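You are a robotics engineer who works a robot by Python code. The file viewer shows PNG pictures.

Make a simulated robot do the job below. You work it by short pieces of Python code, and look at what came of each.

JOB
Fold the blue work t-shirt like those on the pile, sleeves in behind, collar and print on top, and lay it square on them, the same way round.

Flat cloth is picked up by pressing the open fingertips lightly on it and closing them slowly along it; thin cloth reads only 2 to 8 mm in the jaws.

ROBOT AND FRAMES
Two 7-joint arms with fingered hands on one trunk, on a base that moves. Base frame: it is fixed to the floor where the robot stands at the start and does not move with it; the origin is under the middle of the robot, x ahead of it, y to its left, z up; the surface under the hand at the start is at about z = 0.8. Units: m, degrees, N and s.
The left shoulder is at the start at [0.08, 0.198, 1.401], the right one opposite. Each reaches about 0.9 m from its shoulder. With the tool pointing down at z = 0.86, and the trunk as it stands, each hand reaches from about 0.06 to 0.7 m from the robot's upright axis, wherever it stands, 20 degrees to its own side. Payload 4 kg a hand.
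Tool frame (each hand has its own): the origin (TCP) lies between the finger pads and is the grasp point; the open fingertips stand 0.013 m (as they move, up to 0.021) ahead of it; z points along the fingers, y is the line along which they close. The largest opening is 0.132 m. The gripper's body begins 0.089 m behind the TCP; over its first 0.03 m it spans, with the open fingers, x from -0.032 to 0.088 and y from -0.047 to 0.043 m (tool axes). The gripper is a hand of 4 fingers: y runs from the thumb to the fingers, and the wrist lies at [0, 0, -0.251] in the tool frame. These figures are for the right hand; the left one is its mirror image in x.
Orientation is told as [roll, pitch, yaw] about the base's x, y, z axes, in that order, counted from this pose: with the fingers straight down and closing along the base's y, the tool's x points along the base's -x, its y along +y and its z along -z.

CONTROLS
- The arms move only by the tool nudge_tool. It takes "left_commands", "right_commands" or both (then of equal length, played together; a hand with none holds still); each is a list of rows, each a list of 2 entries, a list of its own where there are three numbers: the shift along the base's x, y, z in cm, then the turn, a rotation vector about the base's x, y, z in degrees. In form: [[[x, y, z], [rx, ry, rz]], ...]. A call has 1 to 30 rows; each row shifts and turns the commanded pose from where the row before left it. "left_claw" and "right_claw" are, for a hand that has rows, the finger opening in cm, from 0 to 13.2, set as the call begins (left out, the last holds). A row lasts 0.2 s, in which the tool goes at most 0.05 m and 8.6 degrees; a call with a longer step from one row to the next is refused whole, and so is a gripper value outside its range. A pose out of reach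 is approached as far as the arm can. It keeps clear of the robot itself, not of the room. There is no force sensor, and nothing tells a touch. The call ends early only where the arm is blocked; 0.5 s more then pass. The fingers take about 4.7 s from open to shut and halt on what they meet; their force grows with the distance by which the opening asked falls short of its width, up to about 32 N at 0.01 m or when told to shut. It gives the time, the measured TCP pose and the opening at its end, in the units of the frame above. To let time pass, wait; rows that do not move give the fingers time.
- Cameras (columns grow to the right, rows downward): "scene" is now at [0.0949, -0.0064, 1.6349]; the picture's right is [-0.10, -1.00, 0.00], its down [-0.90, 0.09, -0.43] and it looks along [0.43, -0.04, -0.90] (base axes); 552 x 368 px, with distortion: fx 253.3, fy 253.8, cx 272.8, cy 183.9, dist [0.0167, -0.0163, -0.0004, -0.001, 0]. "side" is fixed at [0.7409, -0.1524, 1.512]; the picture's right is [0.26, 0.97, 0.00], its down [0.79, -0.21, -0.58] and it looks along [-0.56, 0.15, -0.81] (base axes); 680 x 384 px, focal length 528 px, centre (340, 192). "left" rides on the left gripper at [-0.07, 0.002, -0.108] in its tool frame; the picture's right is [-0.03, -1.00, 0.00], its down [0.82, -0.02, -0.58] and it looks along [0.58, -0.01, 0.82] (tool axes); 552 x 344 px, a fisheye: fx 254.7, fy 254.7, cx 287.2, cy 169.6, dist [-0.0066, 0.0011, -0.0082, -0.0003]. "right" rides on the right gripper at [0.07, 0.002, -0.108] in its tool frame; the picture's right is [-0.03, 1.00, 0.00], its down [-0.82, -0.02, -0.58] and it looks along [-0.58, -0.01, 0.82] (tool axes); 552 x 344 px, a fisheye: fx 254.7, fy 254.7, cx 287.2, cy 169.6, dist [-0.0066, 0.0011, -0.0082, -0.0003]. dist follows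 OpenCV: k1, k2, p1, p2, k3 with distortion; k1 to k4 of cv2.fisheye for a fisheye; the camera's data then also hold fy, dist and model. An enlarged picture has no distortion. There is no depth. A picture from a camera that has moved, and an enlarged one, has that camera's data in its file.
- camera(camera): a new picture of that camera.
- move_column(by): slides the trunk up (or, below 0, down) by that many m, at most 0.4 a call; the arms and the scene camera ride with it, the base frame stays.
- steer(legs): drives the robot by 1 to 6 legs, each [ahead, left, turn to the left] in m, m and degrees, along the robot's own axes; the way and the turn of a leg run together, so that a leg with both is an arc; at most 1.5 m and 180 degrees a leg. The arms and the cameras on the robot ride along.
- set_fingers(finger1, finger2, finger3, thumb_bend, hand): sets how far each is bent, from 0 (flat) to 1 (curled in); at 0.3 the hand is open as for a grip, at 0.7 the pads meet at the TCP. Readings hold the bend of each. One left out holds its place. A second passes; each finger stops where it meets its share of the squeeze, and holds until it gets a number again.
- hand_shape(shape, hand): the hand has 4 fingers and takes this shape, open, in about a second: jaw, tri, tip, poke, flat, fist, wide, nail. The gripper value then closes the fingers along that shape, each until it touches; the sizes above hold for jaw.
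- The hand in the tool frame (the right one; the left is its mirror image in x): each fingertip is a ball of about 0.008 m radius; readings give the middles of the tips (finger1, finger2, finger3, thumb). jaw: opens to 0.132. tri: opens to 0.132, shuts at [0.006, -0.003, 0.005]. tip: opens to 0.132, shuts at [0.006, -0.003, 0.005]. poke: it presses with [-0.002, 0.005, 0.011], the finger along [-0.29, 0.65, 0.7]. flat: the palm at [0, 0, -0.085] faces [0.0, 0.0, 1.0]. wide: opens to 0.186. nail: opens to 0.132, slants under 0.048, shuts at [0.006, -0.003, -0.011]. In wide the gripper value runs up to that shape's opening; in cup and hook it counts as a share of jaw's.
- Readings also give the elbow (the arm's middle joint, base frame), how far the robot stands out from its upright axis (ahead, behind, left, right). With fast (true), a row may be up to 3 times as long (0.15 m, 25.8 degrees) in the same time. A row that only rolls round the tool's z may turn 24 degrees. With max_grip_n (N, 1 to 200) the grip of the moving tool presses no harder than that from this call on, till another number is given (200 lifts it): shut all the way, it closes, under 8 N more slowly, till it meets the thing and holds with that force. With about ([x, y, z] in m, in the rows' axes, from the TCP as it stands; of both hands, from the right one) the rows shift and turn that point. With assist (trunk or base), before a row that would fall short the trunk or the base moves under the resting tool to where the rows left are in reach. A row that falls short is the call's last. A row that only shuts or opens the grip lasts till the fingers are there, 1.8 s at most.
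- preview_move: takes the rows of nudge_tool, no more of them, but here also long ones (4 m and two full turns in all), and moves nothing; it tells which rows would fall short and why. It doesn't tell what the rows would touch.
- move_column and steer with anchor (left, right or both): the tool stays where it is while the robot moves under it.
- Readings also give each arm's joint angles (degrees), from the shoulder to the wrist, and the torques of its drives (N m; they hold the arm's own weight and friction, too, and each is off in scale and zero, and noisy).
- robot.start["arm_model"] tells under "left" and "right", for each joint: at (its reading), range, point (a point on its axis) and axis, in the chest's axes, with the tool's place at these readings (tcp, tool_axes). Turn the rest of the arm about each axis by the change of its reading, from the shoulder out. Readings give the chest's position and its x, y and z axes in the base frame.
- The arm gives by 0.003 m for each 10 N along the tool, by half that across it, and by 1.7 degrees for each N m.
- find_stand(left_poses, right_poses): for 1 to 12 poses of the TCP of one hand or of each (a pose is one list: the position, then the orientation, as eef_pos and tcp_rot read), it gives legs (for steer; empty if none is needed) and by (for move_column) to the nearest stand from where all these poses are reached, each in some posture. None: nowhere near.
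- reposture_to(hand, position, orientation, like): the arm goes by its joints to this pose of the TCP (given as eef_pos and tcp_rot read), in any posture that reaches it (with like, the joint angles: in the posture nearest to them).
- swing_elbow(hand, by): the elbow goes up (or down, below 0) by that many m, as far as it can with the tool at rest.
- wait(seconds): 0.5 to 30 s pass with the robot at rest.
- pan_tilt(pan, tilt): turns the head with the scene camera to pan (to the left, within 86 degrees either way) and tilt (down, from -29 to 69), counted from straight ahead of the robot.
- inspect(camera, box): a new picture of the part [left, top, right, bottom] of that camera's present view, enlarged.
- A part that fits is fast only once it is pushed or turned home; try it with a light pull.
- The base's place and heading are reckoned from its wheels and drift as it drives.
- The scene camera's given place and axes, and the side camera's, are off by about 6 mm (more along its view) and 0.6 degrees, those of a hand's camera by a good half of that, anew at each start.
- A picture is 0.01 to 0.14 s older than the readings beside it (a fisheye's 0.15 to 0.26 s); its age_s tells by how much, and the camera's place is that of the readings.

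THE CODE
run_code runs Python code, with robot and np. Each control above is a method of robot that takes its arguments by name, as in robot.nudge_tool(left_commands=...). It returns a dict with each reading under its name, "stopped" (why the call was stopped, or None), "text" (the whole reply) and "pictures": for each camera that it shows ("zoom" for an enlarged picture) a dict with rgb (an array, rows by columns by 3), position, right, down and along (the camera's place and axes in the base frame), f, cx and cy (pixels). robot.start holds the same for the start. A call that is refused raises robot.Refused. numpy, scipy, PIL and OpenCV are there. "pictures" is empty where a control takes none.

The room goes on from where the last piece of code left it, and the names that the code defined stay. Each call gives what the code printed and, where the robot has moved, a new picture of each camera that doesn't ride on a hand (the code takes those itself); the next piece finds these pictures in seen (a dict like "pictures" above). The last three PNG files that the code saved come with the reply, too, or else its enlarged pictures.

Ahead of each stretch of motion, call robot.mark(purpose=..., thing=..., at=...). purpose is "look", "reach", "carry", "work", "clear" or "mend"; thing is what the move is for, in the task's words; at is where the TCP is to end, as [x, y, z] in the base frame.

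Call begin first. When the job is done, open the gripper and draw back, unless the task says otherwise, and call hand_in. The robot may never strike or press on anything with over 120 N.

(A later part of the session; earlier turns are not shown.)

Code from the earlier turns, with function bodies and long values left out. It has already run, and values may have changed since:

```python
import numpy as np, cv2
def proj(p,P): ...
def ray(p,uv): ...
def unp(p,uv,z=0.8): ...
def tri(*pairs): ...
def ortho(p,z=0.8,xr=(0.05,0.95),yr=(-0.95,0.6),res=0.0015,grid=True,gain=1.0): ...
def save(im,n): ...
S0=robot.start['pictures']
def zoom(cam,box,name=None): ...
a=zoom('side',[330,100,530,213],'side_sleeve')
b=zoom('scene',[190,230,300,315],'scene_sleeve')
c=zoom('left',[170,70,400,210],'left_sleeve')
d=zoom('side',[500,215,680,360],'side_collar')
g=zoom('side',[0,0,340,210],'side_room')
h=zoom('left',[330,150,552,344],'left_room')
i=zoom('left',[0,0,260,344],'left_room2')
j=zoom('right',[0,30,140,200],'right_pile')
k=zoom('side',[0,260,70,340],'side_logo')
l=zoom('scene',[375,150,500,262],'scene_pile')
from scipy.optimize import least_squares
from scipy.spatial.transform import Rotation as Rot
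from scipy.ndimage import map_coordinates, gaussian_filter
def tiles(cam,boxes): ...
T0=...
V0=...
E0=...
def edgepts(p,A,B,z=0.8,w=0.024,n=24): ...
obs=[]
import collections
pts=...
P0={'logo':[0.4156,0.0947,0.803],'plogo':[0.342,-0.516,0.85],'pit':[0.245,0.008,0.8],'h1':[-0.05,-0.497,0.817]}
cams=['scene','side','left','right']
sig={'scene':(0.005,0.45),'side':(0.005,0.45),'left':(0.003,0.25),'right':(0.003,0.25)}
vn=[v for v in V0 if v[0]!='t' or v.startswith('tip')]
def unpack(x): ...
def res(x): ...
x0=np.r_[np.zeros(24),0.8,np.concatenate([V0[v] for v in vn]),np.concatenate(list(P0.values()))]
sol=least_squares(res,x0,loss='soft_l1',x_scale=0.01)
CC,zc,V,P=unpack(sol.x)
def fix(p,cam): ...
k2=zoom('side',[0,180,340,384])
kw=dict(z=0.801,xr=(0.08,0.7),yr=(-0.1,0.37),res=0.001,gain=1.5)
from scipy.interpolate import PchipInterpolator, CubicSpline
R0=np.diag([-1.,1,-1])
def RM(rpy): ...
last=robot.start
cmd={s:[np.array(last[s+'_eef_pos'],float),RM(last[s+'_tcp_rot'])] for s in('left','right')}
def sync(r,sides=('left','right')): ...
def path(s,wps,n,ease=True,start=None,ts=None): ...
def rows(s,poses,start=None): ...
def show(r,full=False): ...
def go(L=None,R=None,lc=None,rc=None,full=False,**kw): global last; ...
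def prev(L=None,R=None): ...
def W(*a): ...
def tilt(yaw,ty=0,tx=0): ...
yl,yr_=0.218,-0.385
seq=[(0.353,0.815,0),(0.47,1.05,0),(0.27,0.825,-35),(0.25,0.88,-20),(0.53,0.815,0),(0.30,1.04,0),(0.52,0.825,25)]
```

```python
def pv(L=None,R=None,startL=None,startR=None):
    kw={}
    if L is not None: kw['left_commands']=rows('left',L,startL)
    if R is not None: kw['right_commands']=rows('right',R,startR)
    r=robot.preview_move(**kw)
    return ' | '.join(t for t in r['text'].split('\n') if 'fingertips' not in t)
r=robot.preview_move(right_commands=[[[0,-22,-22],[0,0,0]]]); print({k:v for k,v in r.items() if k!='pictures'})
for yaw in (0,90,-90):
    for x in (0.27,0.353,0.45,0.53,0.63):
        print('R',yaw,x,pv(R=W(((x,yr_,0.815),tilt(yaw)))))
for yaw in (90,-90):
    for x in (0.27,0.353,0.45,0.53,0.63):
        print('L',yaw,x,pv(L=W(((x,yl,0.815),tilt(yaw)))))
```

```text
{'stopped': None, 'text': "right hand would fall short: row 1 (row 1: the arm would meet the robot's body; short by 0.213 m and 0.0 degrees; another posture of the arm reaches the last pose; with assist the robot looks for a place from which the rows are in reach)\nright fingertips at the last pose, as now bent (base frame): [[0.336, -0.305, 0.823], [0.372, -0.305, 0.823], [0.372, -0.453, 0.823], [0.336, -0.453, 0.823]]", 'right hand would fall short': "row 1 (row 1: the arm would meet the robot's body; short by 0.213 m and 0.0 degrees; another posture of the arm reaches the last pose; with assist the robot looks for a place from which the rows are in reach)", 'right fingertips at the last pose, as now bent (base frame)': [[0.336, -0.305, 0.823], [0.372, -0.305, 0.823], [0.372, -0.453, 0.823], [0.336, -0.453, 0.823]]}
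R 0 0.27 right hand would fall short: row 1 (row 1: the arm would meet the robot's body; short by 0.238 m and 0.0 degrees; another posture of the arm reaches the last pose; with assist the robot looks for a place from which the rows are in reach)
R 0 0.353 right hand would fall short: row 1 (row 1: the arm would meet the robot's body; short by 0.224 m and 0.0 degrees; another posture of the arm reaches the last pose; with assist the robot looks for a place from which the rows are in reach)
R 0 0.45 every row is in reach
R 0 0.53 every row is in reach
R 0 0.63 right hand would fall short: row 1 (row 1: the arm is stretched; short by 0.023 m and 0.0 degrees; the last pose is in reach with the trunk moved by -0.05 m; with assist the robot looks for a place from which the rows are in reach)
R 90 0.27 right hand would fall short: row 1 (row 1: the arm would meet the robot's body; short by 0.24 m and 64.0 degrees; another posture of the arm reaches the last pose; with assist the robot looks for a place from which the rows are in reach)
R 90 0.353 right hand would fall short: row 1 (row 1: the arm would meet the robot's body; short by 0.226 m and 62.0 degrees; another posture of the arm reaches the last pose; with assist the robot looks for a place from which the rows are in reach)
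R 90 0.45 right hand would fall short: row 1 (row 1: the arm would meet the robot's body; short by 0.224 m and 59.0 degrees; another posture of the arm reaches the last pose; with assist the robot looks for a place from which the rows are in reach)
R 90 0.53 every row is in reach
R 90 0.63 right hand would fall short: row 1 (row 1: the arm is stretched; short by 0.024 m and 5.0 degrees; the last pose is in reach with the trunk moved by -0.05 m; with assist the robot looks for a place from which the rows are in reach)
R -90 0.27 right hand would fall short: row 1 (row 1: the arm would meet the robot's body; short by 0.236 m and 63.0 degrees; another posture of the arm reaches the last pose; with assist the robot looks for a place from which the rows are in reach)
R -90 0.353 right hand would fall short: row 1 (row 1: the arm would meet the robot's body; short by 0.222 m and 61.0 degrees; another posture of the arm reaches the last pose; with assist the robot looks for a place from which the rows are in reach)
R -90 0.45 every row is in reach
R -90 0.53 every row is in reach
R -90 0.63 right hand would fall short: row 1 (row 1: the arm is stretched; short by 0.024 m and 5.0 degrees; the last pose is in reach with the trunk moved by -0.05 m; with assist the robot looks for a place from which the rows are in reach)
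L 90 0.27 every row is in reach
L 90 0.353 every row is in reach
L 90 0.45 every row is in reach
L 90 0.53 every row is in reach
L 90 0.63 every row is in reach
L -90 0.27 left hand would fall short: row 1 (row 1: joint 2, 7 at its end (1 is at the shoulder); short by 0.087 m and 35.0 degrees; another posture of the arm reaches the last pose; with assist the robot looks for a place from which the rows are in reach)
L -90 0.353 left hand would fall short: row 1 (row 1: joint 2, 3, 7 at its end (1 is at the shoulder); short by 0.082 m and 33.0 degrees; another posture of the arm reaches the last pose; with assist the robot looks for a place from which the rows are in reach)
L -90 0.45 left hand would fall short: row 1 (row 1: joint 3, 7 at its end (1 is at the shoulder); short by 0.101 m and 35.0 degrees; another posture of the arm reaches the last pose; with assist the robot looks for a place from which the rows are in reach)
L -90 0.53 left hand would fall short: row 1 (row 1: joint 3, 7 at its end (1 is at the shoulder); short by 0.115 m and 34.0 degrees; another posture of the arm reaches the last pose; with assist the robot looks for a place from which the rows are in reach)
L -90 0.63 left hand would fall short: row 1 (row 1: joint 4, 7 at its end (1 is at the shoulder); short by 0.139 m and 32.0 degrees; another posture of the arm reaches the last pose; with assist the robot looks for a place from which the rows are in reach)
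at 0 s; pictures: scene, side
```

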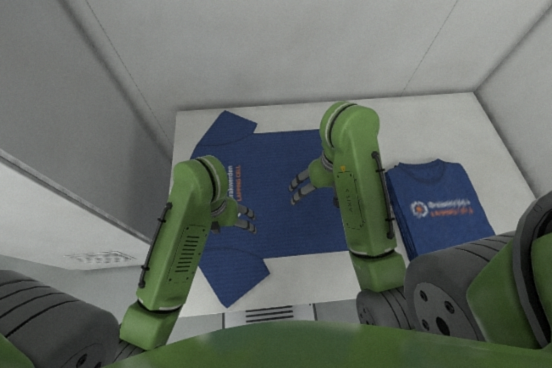

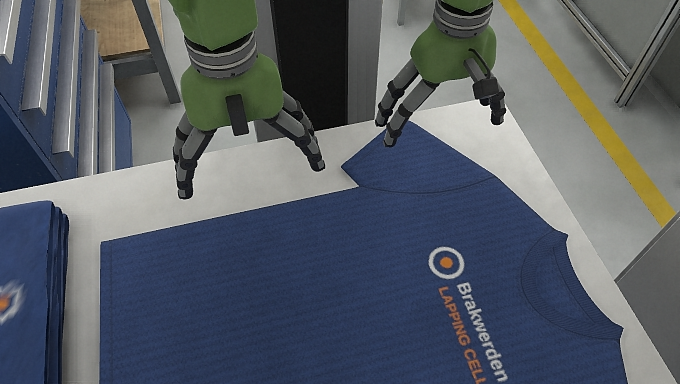

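```python
def rel(poses,b):
    """world poses -> poses as if the robot (now at its present stand) stood at b=(x,y,heading,dz)"""
    Rb=Rot.from_euler('z',b[2],degrees=True)
    cur=last['robot x, y, heading']; Rc=Rot.from_euler('z',cur[2],degrees=True)
    return [(Rc.apply(Rb.inv().apply(p-np.array([b[0],b[1],b[3]])))+np.array([cur[0],cur[1],0]),Rc*Rb.inv()*r) for p,r in poses]
import re
def short(t):
    t=re.sub(r"; with assist[^)]*","",t); return t.replace('hand would fall short','').replace('the arm would meet the robot\'s body','BODY').replace('degrees','deg')
seq=[(0.353,0.815,0),(0.52,1.05,0),(0.32,0.825,-30),(0.29,0.87,-20),(0.45,0.87,0),(0.59,0.815,0),(0.36,1.04,0),(0.58,0.825,20)]
for b in [(0,-0.09,0,0),(0,-0.15,0,0),(-0.05,-0.09,0,0),(-0.05,-0.15,0,0),(-0.05,-0.12,0,-0.08),(-0.1,-0.12,0,-0.1),(0,-0.12,0,-0.08)]:
    print(b, short(pv(rel(W(*[((x,yl,z),tilt(90,t)) for x,z,t in seq]),b),rel(W(*[((x,yr_,z),tilt(90,t)) for x,z,t in seq]),b))))
```

```text
(0, -0.09, 0, 0) left : row 3, 4, 7, 8 (row 3: joint 5 at its end (1 is at the shoulder); short by 0.061 m and 6.0 deg; the last pose is in reach with the trunk moved by -0.1 m) | right : row 1, 3, 4, 7, 8 (row 1: BODY; short by 0.135 m and 45.0 deg; the last pose is in reach with the trunk moved by -0.1 m)
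(0, -0.15, 0, 0) left : row 3, 4, 8 (row 3: joint 5 at its end (1 is at the shoulder); short by 0.062 m and 6.0 deg; the last pose is in reach with the trunk moved by -0.15 m) | right : row 1, 3, 4, 5, 7, 8 (row 1: BODY; short by 0.02 m and 7.0 deg; the last pose is in reach with the trunk moved by -0.2 m)
(-0.05, -0.09, 0, 0) left : row 3, 4, 6, 8 (row 3: joint 5 at its end (1 is at the shoulder); short by 0.049 m and 5.0 deg; the last pose is in reach with the trunk moved by -0.25 m) | right : row 1, 3, 4, 6, 8 (row 1: BODY; short by 0.125 m and 41.0 deg; the last pose is in reach with the trunk moved by -0.25 m)
(-0.05, -0.15, 0, 0) left : row 3, 4, 6, 8 (row 3: joint 5 at its end (1 is at the shoulder); short by 0.059 m and 6.0 deg; no clear posture reaches the last pose from here; it does with the base 0.1 m ahead and 0.0 to the left and the trunk moved by -0.15) | right : row 3, 4, 8 (row 3: BODY; short by 0.117 m and 12.0 deg; the last pose is in reach with the trunk moved by -0.2 m)
(-0.05, -0.12, 0, -0.08) left : row 3, 7, 8 (row 3: joint 5 at its end (1 is at the shoulder); short by 0.018 m and 2.0 deg; the last pose is in reach with the trunk moved by -0.25 m) | right : row 1, 3, 4, 7, 8 (row 1: BODY; short by 0.058 m and 27.0 deg; the last pose is in reach with the trunk moved by -0.15 m)
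(-0.1, -0.12, 0, -0.1) left : row 6, 7, 8 (row 6: the arm is stretched; short by 0.017 m and 0.0 deg; no clear posture reaches the last pose from here; it does with the base 0.2 m ahead and 0.0 to the left) | right : row 3, 6, 7, 8 (row 3: BODY; short by 0.085 m and 8.0 deg; no clear posture reaches the last pose from here; it does with the base 0.1 m ahead and 0.0 to the left and the trunk moved by -0.15; it does with the tool turned by [0.0, -30.0, 0.0] deg about the base axes)
(0, -0.12, 0, -0.08) left : row 3, 7, 8 (row 3: BODY; short by 0.065 m and 6.0 deg; the last pose is in reach with the trunk moved by -0.05 m) | right : row 3, 4, 7, 8 (row 3: BODY; short by 0.058 m and 5.0 deg; another posture of the arm reaches the last pose)
at 0 s; pictures: scene, side
```

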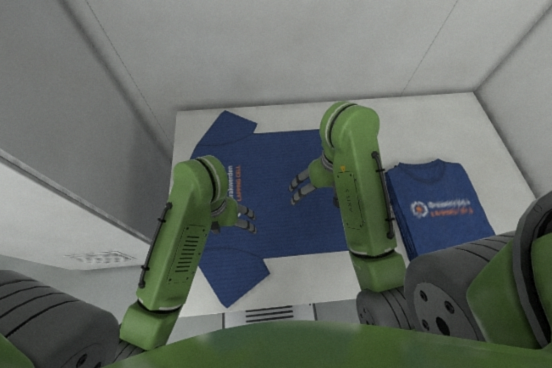

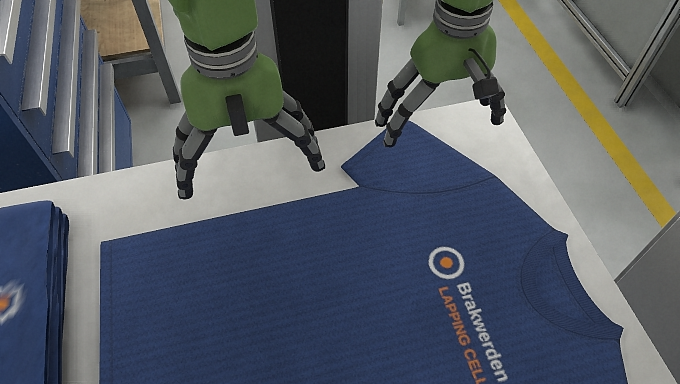

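```python
def seqL(seq,y,yaw=90): return W(*[((x,y,z),tilt(yaw,t)) for x,z,t in seq])
seq=[(0.353,0.815,0),(0.50,1.05,-5),(0.32,0.825,-10),(0.29,0.85,-5),(0.45,0.87,0),(0.575,0.815,0),(0.35,1.04,-5),(0.55,0.825,5),(0.58,0.85,0)]
for b in [(bx,by,0,dz) for bx in(0,-0.04,-0.08) for by in (-0.1,-0.15) for dz in (0,-0.05)]:
    print(b, short(pv(rel(seqL(seq,yl),b),rel(seqL(seq,yr_),b))))
```

```text
(0, -0.1, 0, 0) left : row 7 (row 7: BODY; short by 0.02 m and 0.0 deg; another posture of the arm reaches the last pose) | right : row 1, 7 (row 1: BODY; short by 0.121 m and 41.0 deg; another posture of the arm reaches the last pose)
(0, -0.1, 0, -0.05) left : row 7, 8 (row 7: BODY; short by 0.057 m and 1.0 deg; another posture of the arm reaches the last pose) | right : row 7, 8 (row 7: BODY; short by 0.068 m and 1.0 deg; another posture of the arm reaches the last pose)
(0, -0.15, 0, 0) right : row 1, 4, 7 (row 1: BODY; short by 0.02 m and 7.0 deg; another posture of the arm reaches the last pose)
(0, -0.15, 0, -0.05) left : row 7 (row 7: BODY; short by 0.034 m and 1.0 deg; another posture of the arm reaches the last pose) | right : row 1, 4, 7, 8 (row 1: BODY; short by 0.023 m and 10.0 deg; another posture of the arm reaches the last pose)
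(-0.04, -0.1, 0, 0) right : row 1 (row 1: BODY; short by 0.112 m and 38.0 deg; another posture of the arm reaches the last pose)
(-0.04, -0.1, 0, -0.05) left : row 7 (row 7: BODY; short by 0.018 m and 0.0 deg; another posture of the arm reaches the last pose) | right : row 1, 7 (row 1: BODY; short by 0.098 m and 39.0 deg; another posture of the arm reaches the last pose)
(-0.04, -0.15, 0, 0) right : row 7 (row 7: BODY; short by 0.023 m and 0.0 deg; another posture of the arm reaches the last pose)
(-0.04, -0.15, 0, -0.05) right : row 3, 7 (row 3: BODY; short by 0.116 m and 2.0 deg; another posture of the arm reaches the last pose)
(-0.08, -0.1, 0, 0) left : row 6, 8, 9 (row 6: the arm is stretched; short by 0.025 m and 0.0 deg; the last pose is in reach with the trunk moved by -0.05 m) | right : row 6, 8, 9 (row 6: the arm is stretched; short by 0.021 m and 0.0 deg; the last pose is in reach with the trunk moved by -0.05 m)
(-0.08, -0.1, 0, -0.05) every row is in reach
(-0.08, -0.15, 0, 0) left : row 6, 8, 9 (row 6: the arm is stretched; short by 0.036 m and 0.0 deg; the last pose is in reach with the trunk moved by -0.1 m) | right : row 6, 8 (row 6: the arm is stretched; short by 0.016 m and 0.0 deg; the last pose is in reach with the trunk moved by -0.15 m)
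(-0.08, -0.15, 0, -0.05) left : row 6, 8 (row 6: the arm is stretched; short by 0.013 m and 0.0 deg; the last pose is in reach with the trunk moved by -0.05 m) | right : row 3 (row 3: BODY; short by 0.036 m and 1.0 deg; another posture of the arm reaches the last pose)
at 0 s; pictures: scene, side
```

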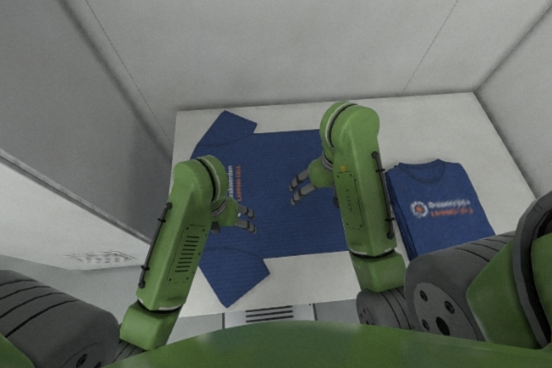

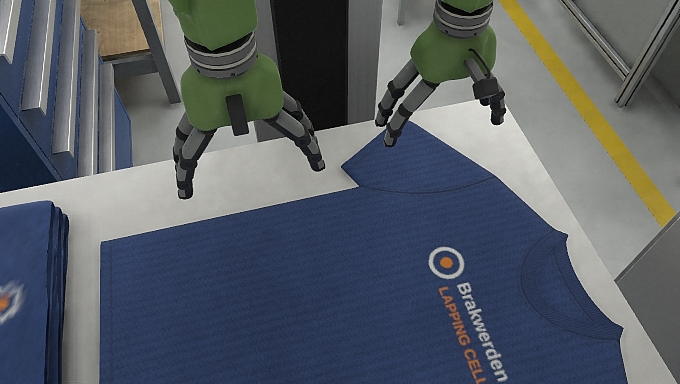

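```python
AM=robot.start['arm_model']
def fk(s,q):
    m=AM[s]; R=np.eye(3); t=np.zeros(3); pts=[]; axs=[]
    for p,ax,q0,qq in zip(m['point'],m['axis'],m['at'],q):
        p=np.array(p); ax=np.array(ax); ax=ax/np.linalg.norm(ax)
        pts.append(R@p+t); axs.append(R@ax)
        Rj=cv2.Rodrigues(ax*np.radians(qq-q0))[0]
        t=t+R@(p-Rj@p); R=R@Rj
    return R@np.array(m['tcp'])+t, R@np.array(m['tool_axes']).T, np.array(pts), np.array(axs)
for s in AM:
    p,Rr,pts,axs=fk(s,AM[s]['at']); print(s,np.linalg.norm(np.diff(pts,axis=0),axis=1),np.linalg.norm(pts[5]-pts[3]),np.degrees(np.arccos([axs[4]@axs[5],axs[5]@axs[6]])))
# planar map: feasible forward tilts of the tool (fingers pointing away from the shoulder) at radius r, height z
l1,l2,l3=0.168,0.172,0.320
q2,q3,q4=np.meshgrid(np.arange(-66,124,2.),np.arange(-26,95.1,2.),np.arange(2,147.1,2.),indexing='ij')
a1=np.radians(q2);a2=a1+np.radians(q3);a3=a2+np.radians(q4)
wr=l1*np.sin(a1)+l2*np.sin(a2)+l3*np.sin(a3); wz=-(l1*np.cos(a1)+l2*np.cos(a2)+l3*np.cos(a3))
print('rows z, cols r: min..max tilt')
for z in (0.82,0.9,1.0,1.1,1.2,1.3,1.45,1.55):
    o=[]
    for r_ in np.arange(0.2,0.86,0.08):
        ok=[]
        for t in range(-30,121,5):
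            w=(r_-0.251*np.sin(np.radians(t)), z+0.251*np.cos(np.radians(t))-1.42)
            m=(np.hypot(wr-w[0],wz-w[1])<0.008)&(np.abs(np.degrees(a3)-t)<118)
            if w[0]>0.15 and m.any(): ok.append(t)
        o.append('%.2f:%s'%(r_,'%d..%d'%(ok[0],ok[-1]) if ok else '-'))
    print(z,'  '.join(o))
```

```text
left [0.1    0.1679 0.1718 0.1041 0.2075 0.07  ] 0.30725528473892844 [59.9936 59.9876]
right [0.1    0.1679 0.1717 0.1041 0.2075 0.07  ] 0.3072480919387458 [59.9903 59.9878]
rows z, cols r: min..max tilt
0.82 0.20:-30..10  0.28:-30..30  0.36:-30..55  0.44:-25..95  0.52:-10..90  0.60:10..80  0.68:35..60  0.76:-  0.84:-
0.9 0.20:-30..10  0.28:-30..30  0.36:-30..55  0.44:-30..115  0.52:-15..105  0.60:0..100  0.68:20..85  0.76:-  0.84:-
1.0 0.20:-15..10  0.28:-15..30  0.36:-30..55  0.44:-30..120  0.52:-25..120  0.60:-10..120  0.68:10..105  0.76:30..90  0.84:-
1.1 0.20:0..10  0.28:5..30  0.36:0..55  0.44:-15..120  0.52:-30..120  0.60:-10..120  0.68:5..120  0.76:25..110  0.84:50..85
1.2 0.20:-  0.28:25..30  0.36:25..55  0.44:15..120  0.52:-30..120  0.60:-15..120  0.68:5..120  0.76:25..120  0.84:45..105
1.3 0.20:-  0.28:-  0.36:40..55  0.44:35..120  0.52:10..120  0.60:-10..120  0.68:10..120  0.76:25..120  0.84:45..115
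1.45 0.20:-  0.28:-  0.36:-  0.44:55..120  0.52:35..120  0.60:0..120  0.68:20..120  0.76:35..120  0.84:55..120
1.55 0.20:-  0.28:-  0.36:-  0.44:65..120  0.52:35..120  0.60:15..120  0.68:30..120  0.76:45..120  0.84:65..120
at 0 s; pictures: none, as the robot has not moved
```

```python
seq=[(0.353,0.84,0),(0.353,0.815,0),(0.40,0.93,0),(0.50,1.05,-5),(0.40,0.98,-8),(0.34,0.87,-10),(0.31,0.825,-10),(0.28,0.85,-5),(0.45,0.87,0),(0.57,0.815,0),(0.48,0.93,0),(0.35,1.04,-5),(0.46,0.96,0),(0.55,0.825,5),(0.58,0.85,0)]
for b in [(bx,by,0,dz) for bx in(-0.05,-0.06,-0.07) for by in (-0.11,-0.13) for dz in (0,-0.03)]:
    print(b, short(pv(rel(seqL(seq,yl),b),rel(seqL(seq,yr_),b))))
```

```text
(-0.05, -0.11, 0, 0) every row is in reach
(-0.05, -0.11, 0, -0.03) right : row 1, 12 (row 1: BODY; short by 0.079 m and 33.0 deg; another posture of the arm reaches the last pose)
(-0.05, -0.13, 0, 0) right : row 12 (row 12: BODY; short by 0.011 m and 0.0 deg; another posture of the arm reaches the last pose)
(-0.05, -0.13, 0, -0.03) right : row 12 (row 12: BODY; short by 0.02 m and 1.0 deg; another posture of the arm reaches the last pose)
(-0.06, -0.11, 0, 0) left : row 10 (row 10: the arm is stretched; short by 0.006 m and 0.0 deg; another posture of the arm reaches the last pose)
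(-0.06, -0.11, 0, -0.03) right : row 1, 12 (row 1: BODY; short by 0.077 m and 32.0 deg; another posture of the arm reaches the last pose)
(-0.06, -0.13, 0, 0) left : row 10, 14 (row 10: the arm is stretched; short by 0.01 m and 0.0 deg; another posture of the arm reaches the last pose)
(-0.06, -0.13, 0, -0.03) right : row 12 (row 12: BODY; short by 0.011 m and 0.0 deg; another posture of the arm reaches the last pose)
(-0.07, -0.11, 0, 0) left : row 10, 14, 15 (row 10: the arm is stretched; short by 0.014 m and 0.0 deg; the last pose is in reach with the trunk moved by -0.15 m) | right : row 8, 10 (row 8: BODY; short by 0.029 m and 4.0 deg; another posture of the arm reaches the last pose)
(-0.07, -0.11, 0, -0.03) every row is in reach
(-0.07, -0.13, 0, 0) left : row 10, 14, 15 (row 10: the arm is stretched; short by 0.019 m and 0.0 deg; the last pose is in reach with the trunk moved by -0.05 m) | right : row 10 (row 10: the arm is stretched; short by 0.004 m and 0.0 deg; another posture of the arm reaches the last pose)
(-0.07, -0.13, 0, -0.03) left : row 10 (row 10: the arm is stretched; short by 0.004 m and 0.0 deg; another posture of the arm reaches the last pose)
at 0 s; pictures: scene, side
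```

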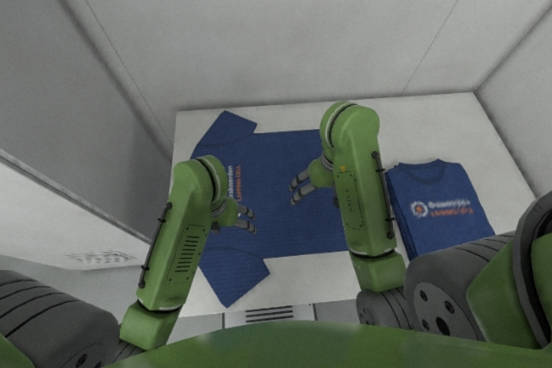

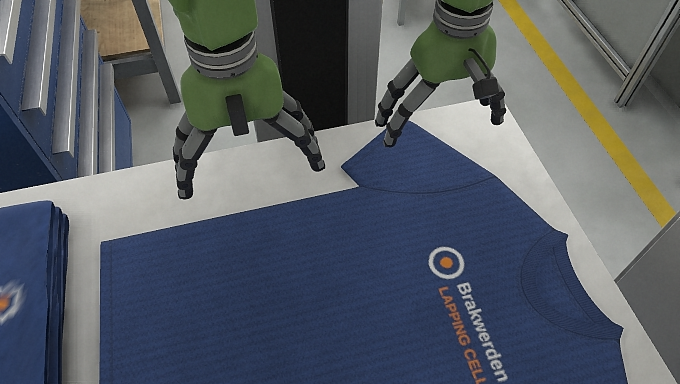

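```python
robot.mark(purpose='reach',thing='blue work t-shirt, near fold line',at=[0.353,-0.385,0.82])
r=robot.steer(legs=[[-0.05,-0.108,0]]); last=r; sync(r); print(r['text'])
Lp=path('left',[((0.353,yl,0.88),tilt(90)),((0.353,yl,0.845),tilt(90))],18)
Rp=path('right',[((0.36,yr_+0.02,0.89),tilt(85)),((0.353,yr_,0.845),tilt(90))],18)
print(pv(Lp,Rp)); print(np.abs(np.array(rows('left',Lp))).max(0),np.abs(np.array(rows('right',Rp))).max(0))
```

```text
t: 1.9
left_eef_pos: [0.2528, -0.0158, 0.9992]
left_tcp_rot: [0.2, 0.0, -0.1]
left_finger_gap: 0.1318
left_shape: jaw
left_bend: [0.3, 0.3, 0.3, 0.3]
left_fingertips: [[-0.0182, 0.074, 0.0051], [0.0185, 0.074, 0.005], [0.0188, -0.0746, 0.0055], [-0.0176, -0.0742, 0.0049]]
left_joint angles: [-24.8, -57.8, 78.2, 92.2, 119.8, 148.0, -125.4]
left_joint torques: [0.04, 3.1, 10.88, 6.73, 0.01, -0.03, 0.05]
left_elbow: [-0.015, 0.11, 1.166]
right_eef_pos: [0.3027, -0.2701, 1.0474]
right_tcp_rot: [0.1, -0.1, -0.1]
right_finger_gap: 0.1318
right_shape: jaw
right_bend: [0.3, 0.3, 0.3, 0.3]
right_fingertips: [[0.0172, 0.0744, 0.0037], [-0.0182, 0.0745, 0.0047], [-0.0184, -0.074, 0.0052], [0.0185, -0.0746, 0.0048]]
right_joint angles: [-8.0, -54.8, 90.0, 82.8, 106.1, 163.5, 24.1]
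right_joint torques: [0.82, 4.46, 12.95, 6.55, 0.12, -0.02, 0.07]
right_elbow: [0.019, -0.307, 1.187]
trunk travel left (down, up): [-0.81, 0.03]
robot x, y, heading: [-0.0523, -0.1064, -0.2]
stands out: [0.41, 0.28, 0.33, 0.28]
chest position: [-0.0503, -0.1106, 1.4004]
chest axes: [[1.0, -0.0018, 0.0003], [0.0018, 1.0, 0.0018], [-0.0003, -0.0018, 1.0]]
head pan, tilt: [-5.6, 64.3]
every row is in reach
[[1.1845 2.7639 1.7114]
 [0.0113 0.0113 6.5017]] [[0.83   0.8377 1.8556]
 [0.0118 0.0005 6.4512]]
at 2 s; pictures: scene, side
```

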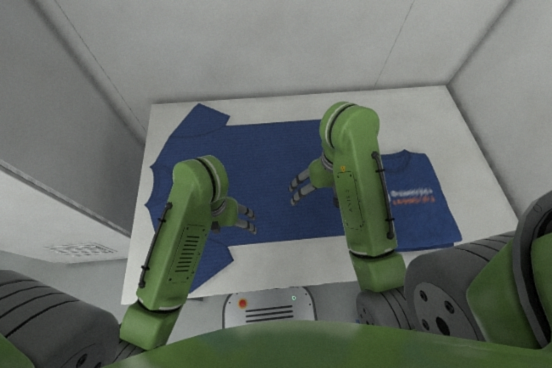

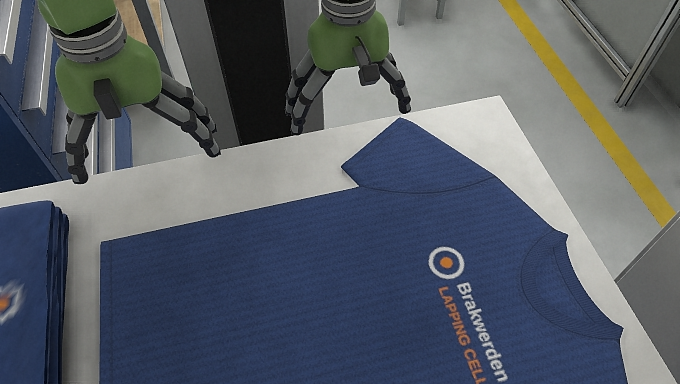

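```python
robot.mark(purpose='reach',thing='blue work t-shirt, near fold line at shoulder and hem',at=[0.353,yl,0.82])
r=go(Lp,Rp,lc=4.5,rc=4.5,full=True)
def cams_(names=('left','right'),fn='hands.png',gain=1.4,scale=1.5):
    ps={n:robot.camera(camera=n)['pictures'][n] for n in names}
    im=np.vstack([np.clip(ps[n]['rgb']*gain,0,255).astype(np.uint8) for n in names])
    save(cv2.resize(im,None,fx=scale,fy=scale,interpolation=cv2.INTER_CUBIC),fn); return ps
H1=cams_()
save(np.hstack([ortho(fix(H1['left'],'left'),z=0.801,xr=(0.15,0.55),yr=(-0.05,0.35),res=0.0008,gain=1.4),ortho(fix(H1['right'],'right'),z=0.801,xr=(0.15,0.55),yr=(-0.55,-0.15),res=0.0008,gain=1.4)]),'o.png')
```

```text
t 4.1 stopped stopped in row 8 (left hand): the arm was blocked (arm near the robot's body); the commanded pose is now the measured one
left [0.3064, 0.11, 0.9833] [-0.1, 0.3, 29.2] gap 0.049 err mm [ -46.6 -108.   138.3]
   q [4.6, -48.6, 75.0, 85.7, 120.7, 147.3, -124.8] tau [-0.66, 5.46, 11.6, 6.54, 0.07, 0.05, 0.07] elbow [0.012, 0.088, 1.153] 
   tips [[-0.0177, 0.0291, 0.0052], [0.0178, 0.0289, 0.0039], [0.0169, -0.0294, 0.0059], [-0.018, -0.0357, 0.0056]] [0.57, 0.57, 0.58, 0.53]
right [0.3395, -0.2958, 1.0112] [0.3, 0.0, 29.1] gap 0.049 err mm [-13.5  89.2 166.2]
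   q [-1.7, -45.1, 84.6, 74.1, 118.1, 150.4, 0.5] tau [1.01, 5.8, 13.34, 6.46, 0.07, -0.07, 0.1] elbow [0.046, -0.305, 1.174] 
   tips [[0.0173, 0.0288, 0.0053], [-0.0178, 0.0287, 0.0055], [-0.0179, -0.0295, 0.0052], [0.0181, -0.0345, 0.005]] [0.58, 0.58, 0.58, 0.53]
t: 4.1
left_eef_pos: [0.3064, 0.11, 0.9833]
left_tcp_rot: [-0.1, 0.3, 29.2]
left_finger_gap: 0.049
left_shape: jaw
left_bend: [0.57, 0.57, 0.58, 0.53]
left_fingertips: [[-0.0177, 0.0291, 0.0052], [0.0178, 0.0289, 0.0039], [0.0169, -0.0294, 0.0059], [-0.018, -0.0357, 0.0056]]
left_joint angles: [4.6, -48.6, 75.0, 85.7, 120.7, 147.3, -124.8]
left_joint torques: [-0.66, 5.46, 11.6, 6.54, 0.07, 0.05, 0.07]
left_elbow: [0.012, 0.088, 1.153]
right_eef_pos: [0.3395, -0.2958, 1.0112]
right_tcp_rot: [0.3, 0.0, 29.1]
right_finger_gap: 0.049
right_shape: jaw
right_bend: [0.58, 0.58, 0.58, 0.53]
right_fingertips: [[0.0173, 0.0288, 0.0053], [-0.0178, 0.0287, 0.0055], [-0.0179, -0.0295, 0.0052], [0.0181, -0.0345, 0.005]]
right_joint angles: [-1.7, -45.1, 84.6, 74.1, 118.1, 150.4, 0.5]
right_joint torques: [1.01, 5.8, 13.34, 6.46, 0.07, -0.07, 0.1]
right_elbow: [0.046, -0.305, 1.174]
left joints allow a turn about the tool's z of: [60.0, -310.0]
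right joints allow a turn about the tool's z of: [180.0, -180.0]
trunk travel left (down, up): [-0.808, 0.032]
robot x, y, heading: [-0.0521, -0.106, -0.2]
stands out: [0.45, 0.28, 0.29, 0.28]
chest position: [-0.0495, -0.1079, 1.3986]
chest axes: [[1.0, -0.0016, -0.0001], [0.0016, 1.0, 0.0001], [0.0001, -0.0001, 1.0]]
head pan, tilt: [-5.6, 64.3]
stopped in row 8 (left hand): the arm was blocked (arm near the robot's body); the commanded pose is now the measured one
at 4 s; pictures: scene, side, hands.png, o.png
```

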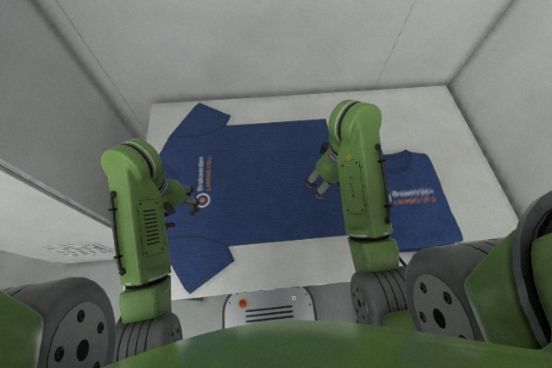

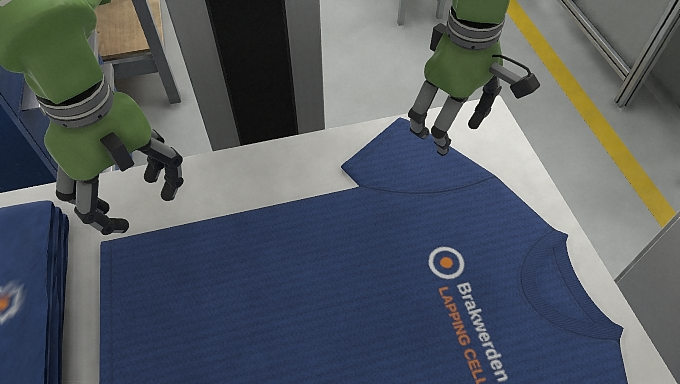

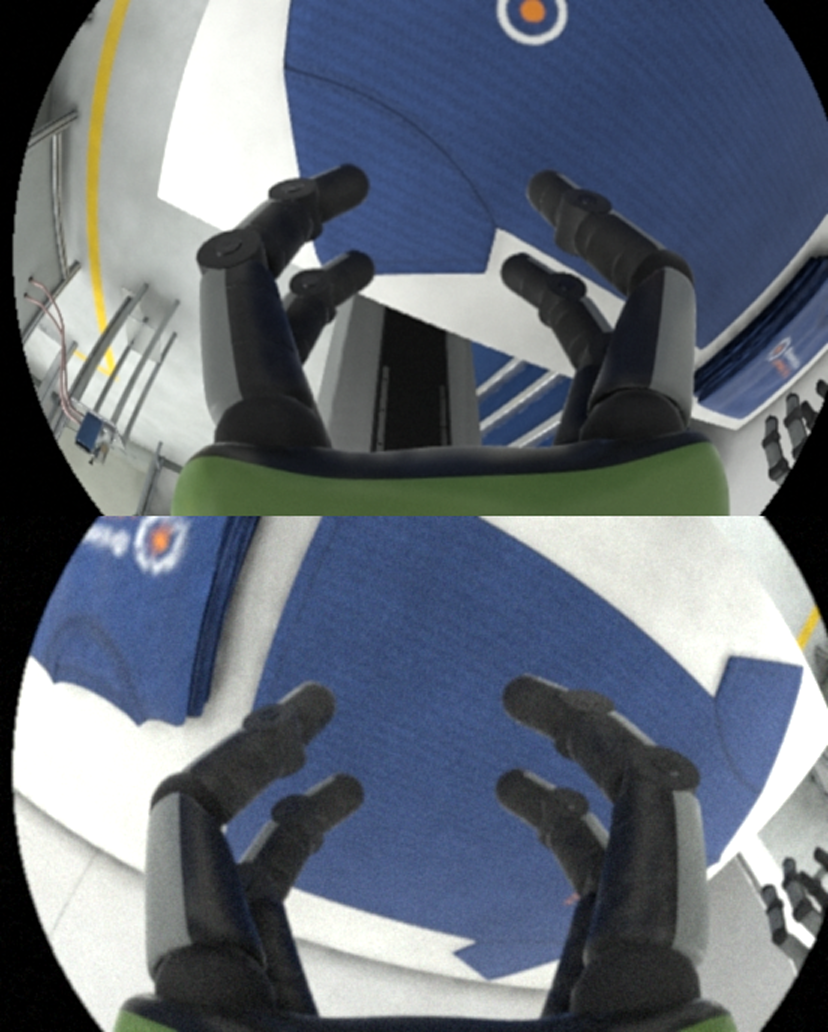

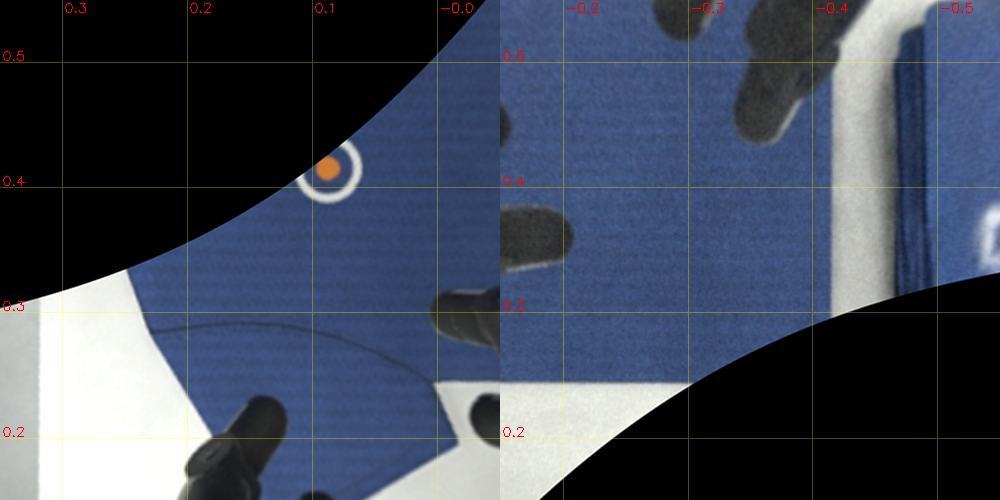

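```python
sync(last)
def chestT(r): return np.array(r['chest position']),np.array(r['chest axes']).T
def ikstep(s,q,p,Rt,w=None,it=30):
    q=np.array(q,float); lim=np.array(AM[s]['range']); w=np.ones(7) if w is None else w
    for _ in range(it):
        pp,RR,pts,axs=fk(s,q)
        e=np.r_[p-pp,Rot.from_matrix(Rt@RR.T).as_rotvec()*0.3]
        if np.linalg.norm(e)<2e-4: break
        J=np.vstack([np.cross(axs,pp-pts).T,axs.T*0.3]); ww=w.copy()
        for _2 in range(4):
            dq=np.degrees(ww*(J.T@np.linalg.solve((J*ww)@J.T+1e-5*np.eye(6),e)))
            hit=((q+dq>lim[:,1])&(dq>0)|(q+dq<lim[:,0])&(dq<0))&(q>lim[:,1]-0.01)|((q<lim[:,0]+0.01)&(dq<0))
            if not (hit&(ww>0)).any(): break
            ww[hit]=0
        dq*=min(1,6/max(np.abs(dq).max(),1e-9)); q=np.clip(q+dq,lim[:,0],lim[:,1])
    return q,np.linalg.norm(e)
def simq(s,poses,q=None,r=None,start=None,sub=0.02):
    r=r or last; c0,A=chestT(r); q=np.array(r[s+'_joint angles'] if q is None else q); out=[]
    p0,r0=start or cmd[s]
    for p,rr in poses:
        n=int(max(np.linalg.norm(p-p0)/sub,(rr*r0.inv()).magnitude()/0.1))+1
        for u in np.arange(1,n+1)/n:
            ru=Rot.from_rotvec((rr*r0.inv()).as_rotvec()*u)*r0
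            q,e=ikstep(s,q,A.T@(p0+(p-p0)*u-c0),A.T@ru.as_matrix()@R0)
        out.append((q.copy(),e)); p0,r0=p,rr
    return out
np.set_printoptions(precision=1,suppress=True,linewidth=170)
st=robot.start
for s,p0 in(('left',[0.2528,-0.0158,0.9992]),('right',[0.3027,-0.2701,1.0474])):
    print(s,simq(s,[tuple(cmd[s])],q=st[s+'_joint angles'],start=(np.array(p0),RM([0,0,0])))[0],last[s+'_joint angles'])
seq=[(0.353,0.84,0),(0.50,1.05,-5),(0.31,0.825,-10),(0.57,0.815,0),(0.35,1.04,-5),(0.55,0.825,5)]
for s,y in(('left',yl),('right',yr_)):
    for (q,e),sq in zip(simq(s,seqL(seq,y)),seq): print(s,sq,q,round(e,4))
np.set_printoptions(precision=4,suppress=True,linewidth=170)
# probe the boundary with previews
for s,sg in(('left',1),('right',-1)):
    for dx,dz in[(0,0),(0.05,0),(0.1,0),(0.15,0),(0,-0.16),(0.05,-0.16),(0.1,-0.16),(-0.04,-0.16)]:
        p1=cmd[s][0]+[dx,0,dz]; ps=W((p1,cmd[s][1]),(p1+[0,sg*0.25,0],cmd[s][1]))
        t=pv(**{s[0].upper():ps}); m=re.search(r'short by ([\d.]+) m',t); sh=float(m.group(1)) if m else 0
        q=simq(s,W((p1,cmd[s][1]),(p1+[0,sg*(0.25-sh),0],cmd[s][1])))[-1][0]
        print(s,dx,dz,short(t)[:60],np.round(q[:4]))
```

```text
left (array([   4.5,  -48.9,   75.8,   84.9,  121.3,  146.4, -124.1]), np.float64(1.2865492604791192e-06)) [4.6, -48.6, 75.0, 85.7, 120.7, 147.3, -124.8]
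right (array([ -1.6, -45.1,  85. ,  73.5, 118.5, 150. ,   0.8]), np.float64(1.3983444165281435e-07)) [-1.7, -45.1, 84.6, 74.1, 118.1, 150.4, 0.5]
left (0.353, 0.84, 0) [ 21.8 -17.   36.2  77.5 139.5 119.3 -62.2] 0.0
left (0.5, 1.05, -5) [ 16.1   5.3  57.2  56.2 119.1 150.7 -77.7] 0.0
left (0.31, 0.825, -10) [ 28.6 -28.6  30.6  92.3 152.4 103.5 -60.9] 0.0
left (0.57, 0.815, 0) [ 13.5  57.6  -9.8  18.2 157.9  78.  -35.4] 0.0001
left (0.35, 1.04, -5) [ 23.4 -42.   89.2  69.3 123.4 146.2 -81.2] 0.0
left (0.55, 0.825, 5) [ 13.4  50.6   1.2  17.6 152.9  88.4 -38.9] 0.0
right (0.353, 0.84, 0) [ 13.7 -31.   60.7  60.3 144.7 109.6 -49.2] 0.0
right (0.5, 1.05, -5) [ 10.   -3.8  76.8  39.5 128.8 137.5 -61.9] 0.0
right (0.31, 0.825, -10) [ 18.5 -45.5  56.1  76.7 155.4  93.1 -46.8] 0.0
right (0.57, 0.815, 0) [  8.3  44.1   9.1  16.5 156.3  82.5 -32.1] 0.0002
right (0.35, 1.04, -5) [ 14.8 -49.8  95.   69.1 126.6 141.1 -69.2] 0.0
right (0.55, 0.825, 5) [  8.3  42.   12.2  17.5 152.1  91.5 -35.3] 0.0001
left 0 0 every row is in reach [ 44. -24.  77.  56.]
left 0.05 0 every row is in reach [ 40. -13.  71.  50.]
left 0.1 0 every row is in reach [36. -1. 63. 45.]
left 0.15 0 every row is in reach [33. 12. 53. 39.]
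left 0 -0.16 every row is in reach [ 44. -11.  41.  61.]
left 0.05 -0.16 every row is in reach [40. -2. 37. 54.]
left 0.1 -0.16 every row is in reach [36.  9. 32. 46.]
left -0.04 -0.16 every row is in reach [ 49. -18.  43.  66.]
right 0 0 right : row 2 (row 2: BODY; short by 0.205 m and 0.0 deg; an [  7. -45.  86.  72.]
right 0.05 0 every row is in reach [ 34. -12.  77.  43.]
right 0.1 0 every row is in reach [30.  2. 68. 38.]
right 0.15 0 every row is in reach [28. 16. 56. 33.]
right 0 -0.16 every row is in reach [ 38. -14.  49.  58.]
right 0.05 -0.16 every row is in reach [34. -3. 44. 51.]
right 0.1 -0.16 every row is in reach [30.  9. 38. 43.]
right -0.04 -0.16 every row is in reach [ 42. -21.  52.  64.]
at 4 s; pictures: scene, side
```

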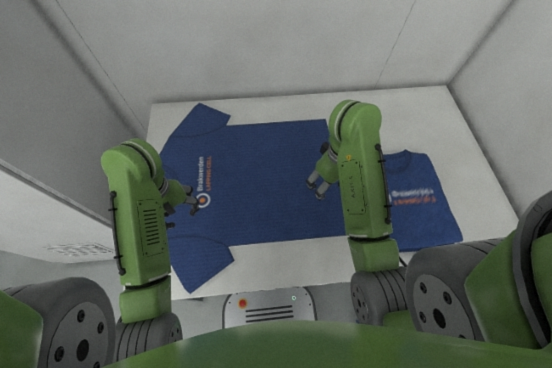

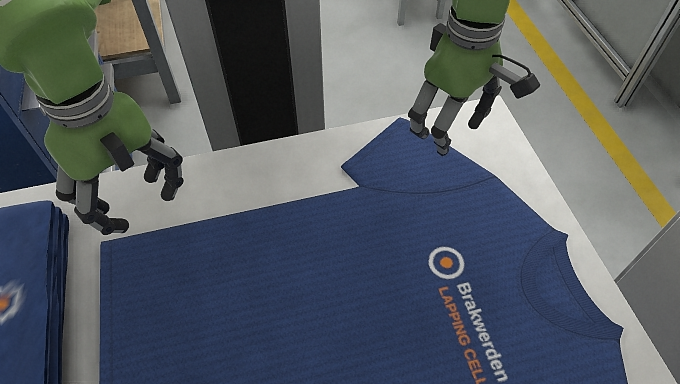

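```python
Lp=path('left',[((0.35,0.14,0.92),tilt(55)),((0.353,0.205,0.87),tilt(85)),((0.353,yl,0.84),tilt(90))],13)
Rp=path('right',[((0.365,-0.315,0.93),tilt(55)),((0.357,-0.372,0.872),tilt(85)),((0.353,yr_,0.84),tilt(90))],13)
for s,pp in(('left',Lp),('right',Rp)): print(s,[tuple(np.round(q[:2]).astype(int).tolist()) for q,e in simq(s,pp)],np.abs(np.array(rows(s,pp))).max(0).ravel())
t=pv(Lp,Rp); print(t)
assert 'every row' in t
robot.mark(purpose='reach',thing='blue work t-shirt, near fold line at shoulder and hem',at=[0.353,yl,0.82])
r=go(Lp,Rp,full=True)
if r['stopped']: sync(r)
H1=cams_()
save(np.hstack([ortho(fix(H1['left'],'left'),z=0.801,xr=(0.15,0.55),yr=(-0.05,0.35),res=0.0008,gain=1.4),ortho(fix(H1['right'],'right'),z=0.801,xr=(0.15,0.55),yr=(-0.55,-0.15),res=0.0008,gain=1.4)]),'o.png')
```

```text
left [(5, -47), (5, -43), (6, -38), (7, -34), (8, -30), (10, -28), (12, -27), (15, -25), (17, -23), (19, -21), (21, -19), (22, -18), (22, -17)] [1.2527 1.523  1.5344 0.0674 0.0381 6.2662]
right [(-2, -44), (-1, -42), (-1, -39), (0, -36), (1, -35), (2, -34), (4, -34), (7, -34), (9, -34), (11, -33), (13, -32), (13, -31), (14, -31)] [0.7632 1.3777 1.9797 0.0549 0.0495 6.333 ]
every row is in reach
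t 8.0 stopped None
left [0.3528, 0.218, 0.8403] [-0.2, 0.1, 89.9] gap 0.0436 err mm [-0.2  0.   0.3]
   q [22.0, -17.7, 36.7, 77.8, 139.8, 119.2, -62.4] tau [-0.2, 10.61, 11.52, 6.63, -0.07, 0.03, -0.01] elbow [0.065, 0.104, 1.092] 
   tips [[-0.0185, 0.0298, 0.0047], [0.0183, 0.0302, 0.0049], [0.0188, -0.0305, 0.005], [-0.019, -0.0306, 0.0052]] [0.57, 0.56, 0.57, 0.57]
right [0.3524, -0.3857, 0.841] [0.1, -0.3, 89.8] gap 0.0454 err mm [-0.6 -0.7  1. ]
   q [14.1, -30.9, 59.6, 62.1, 144.3, 110.8, -49.9] tau [0.46, 7.19, 13.0, 6.7, 0.04, 0.04, 0.1] elbow [0.055, -0.312, 1.125] 
   tips [[0.0186, 0.0301, 0.0053], [-0.0181, 0.03, 0.0048], [-0.0181, -0.0302, 0.0048], [0.0175, -0.0319, 0.0055]] [0.56, 0.56, 0.57, 0.56]
at 8 s; pictures: scene, side, hands.png, o.png
```

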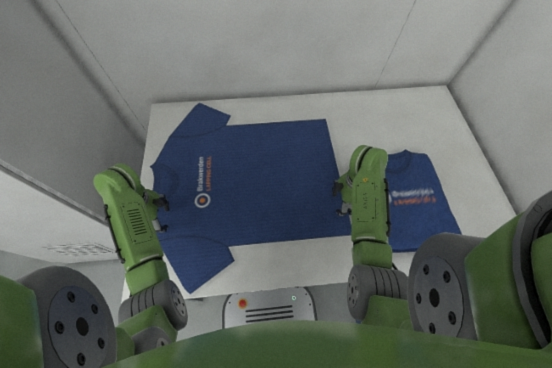

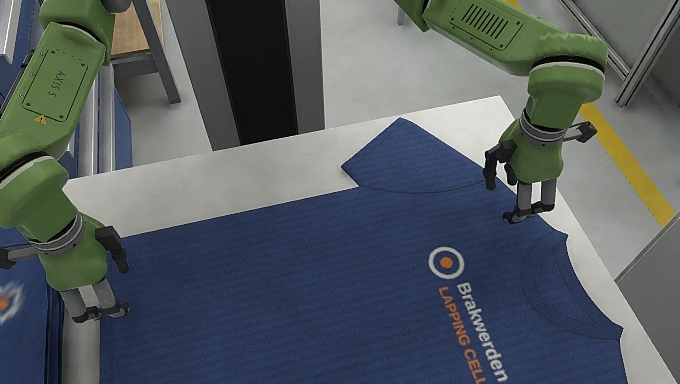

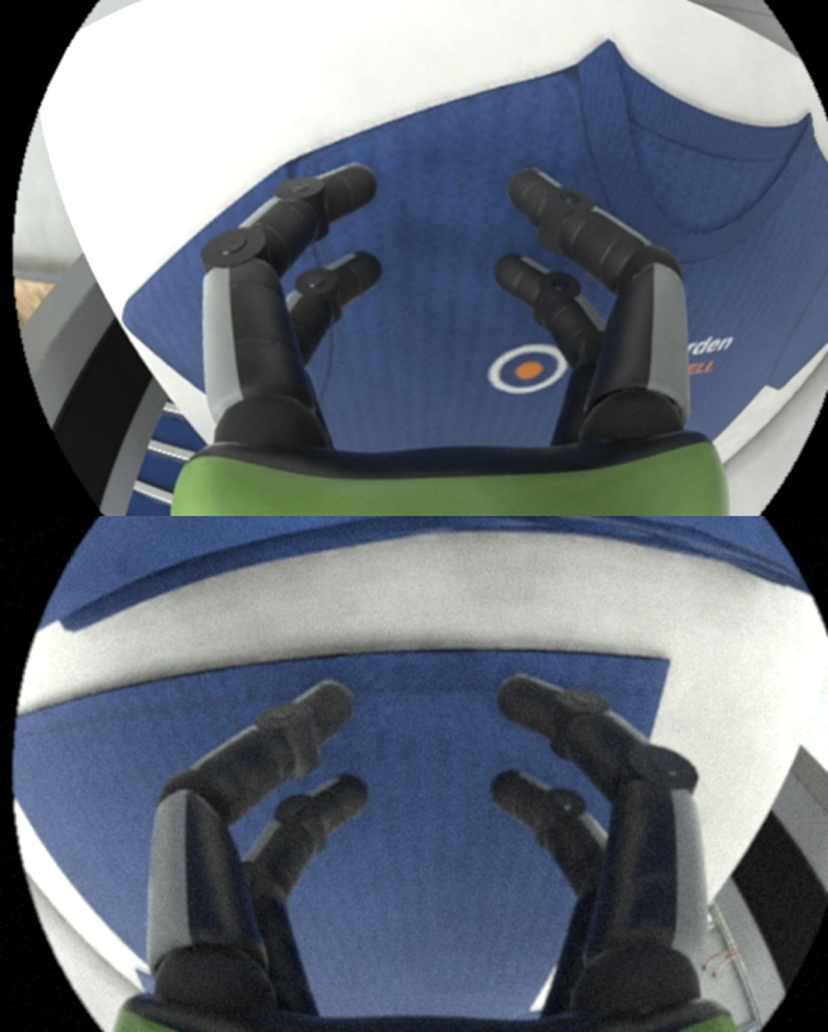

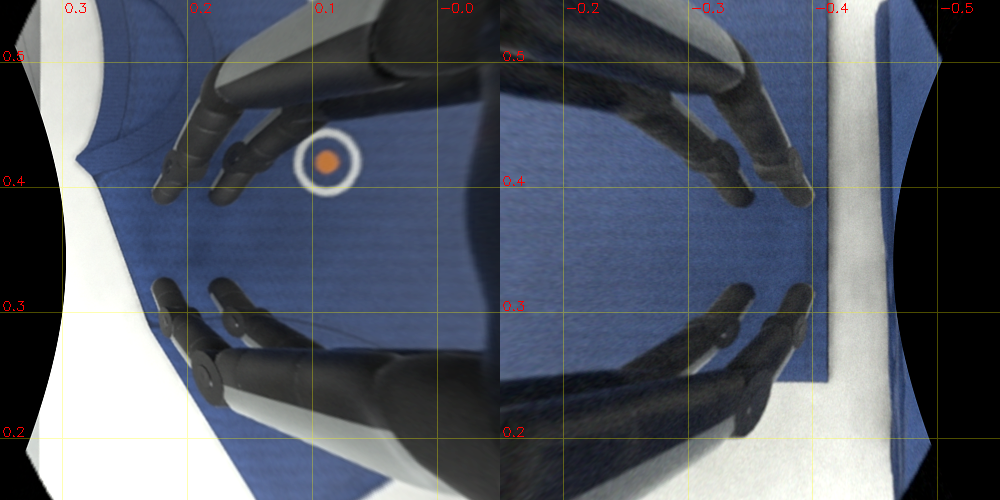

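```python
def to(s,p,rot=None,n=4,ease=True): return path(s,[(p,cmd[s][1] if rot is None else rot)],n,ease)
def dz(d,n=2,**kw): return go(to('left',cmd['left'][0]+[0,0,d],n=n,ease=n>2),to('right',cmd['right'][0]+[0,0,d],n=n,ease=n>2),**kw)
r=dz(-0.022,4,full=True)
r=dz(-0.004,1,full=True)
```

```text
t 9.2 stopped None
left [0.3526, 0.2183, 0.8184] [-0.2, 0.1, 89.9] gap 0.0436 err mm [-0.4  0.3  0.4]
   q [22.1, -16.1, 33.5, 76.1, 142.5, 114.2, -59.8] tau [-0.02, 9.52, 11.07, 6.81, 0.09, -0.1, 0.1] elbow [0.066, 0.104, 1.088] 
   tips [[-0.0185, 0.0298, 0.0047], [0.0183, 0.0302, 0.0049], [0.0188, -0.0305, 0.005], [-0.019, -0.0306, 0.0052]] [0.57, 0.56, 0.57, 0.57]
right [0.3531, -0.3851, 0.819] [0.1, -0.3, 89.8] gap 0.0454 err mm [ 0.1 -0.1  1. ]
   q [14.0, -28.6, 55.9, 60.5, 146.4, 106.6, -47.8] tau [1.11, 6.51, 12.69, 7.02, 0.13, -0.13, 0.11] elbow [0.058, -0.312, 1.1191] 
   tips [[0.0186, 0.0301, 0.0053], [-0.0181, 0.03, 0.0048], [-0.0181, -0.0302, 0.0048], [0.0175, -0.0319, 0.0055]] [0.56, 0.56, 0.57, 0.56]
t 9.8 stopped None
left [0.3525, 0.2184, 0.8162] [-0.3, 0.1, 89.9] gap 0.0436 err mm [-0.5  0.4  2.2]
   q [22.1, -15.8, 33.1, 75.8, 142.9, 113.5, -59.5] tau [0.3, 9.91, 9.39, 5.92, -0.04, -0.16, 0.13] elbow [0.066, 0.104, 1.088] 
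   tips [[-0.0185, 0.0298, 0.0047], [0.0183, 0.0302, 0.0049], [0.0188, -0.0305, 0.005], [-0.019, -0.0306, 0.0052]] [0.56, 0.56, 0.57, 0.57]
right [0.3532, -0.3852, 0.8169] [0.0, -0.2, 89.8] gap 0.0454 err mm [ 0.2 -0.2  2.9]
   q [14.0, -28.3, 55.5, 60.3, 146.6, 106.0, -47.5] tau [0.61, 6.08, 10.85, 5.31, 0.1, -0.09, 0.1] elbow [0.058, -0.313, 1.118] 
   tips [[0.0186, 0.0301, 0.0053], [-0.0181, 0.03, 0.0048], [-0.0181, -0.0302, 0.0048], [0.0175, -0.0319, 0.0055]] [0.56, 0.56, 0.57, 0.56]
at 10 s; pictures: scene, side
```

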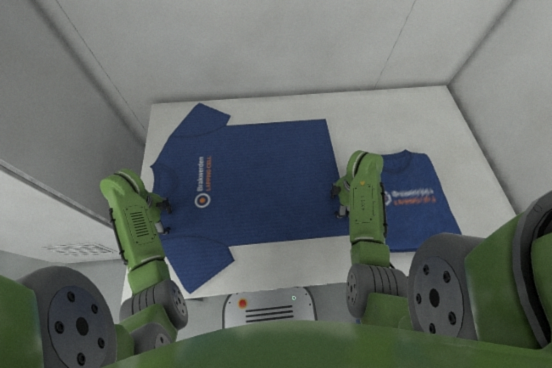

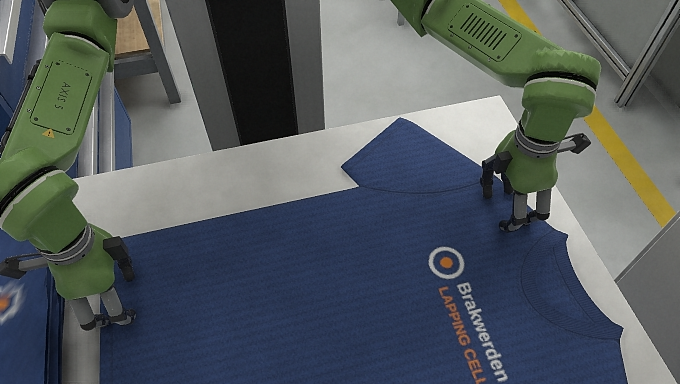

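```python
r=robot.camera(camera='left'); print(r.keys()); print(r['text'])
H2=cams_()
z1=zoom('side',[470,160,590,250]); z2=zoom('side',[50,250,190,345])
save(np.vstack([z1['rgb'],z2['rgb']]),'z.png')
```

```text
dict_keys(['stopped', 'text', 'taken', 'pictures'])
taken
at 10 s; pictures: hands.png, z.png
```

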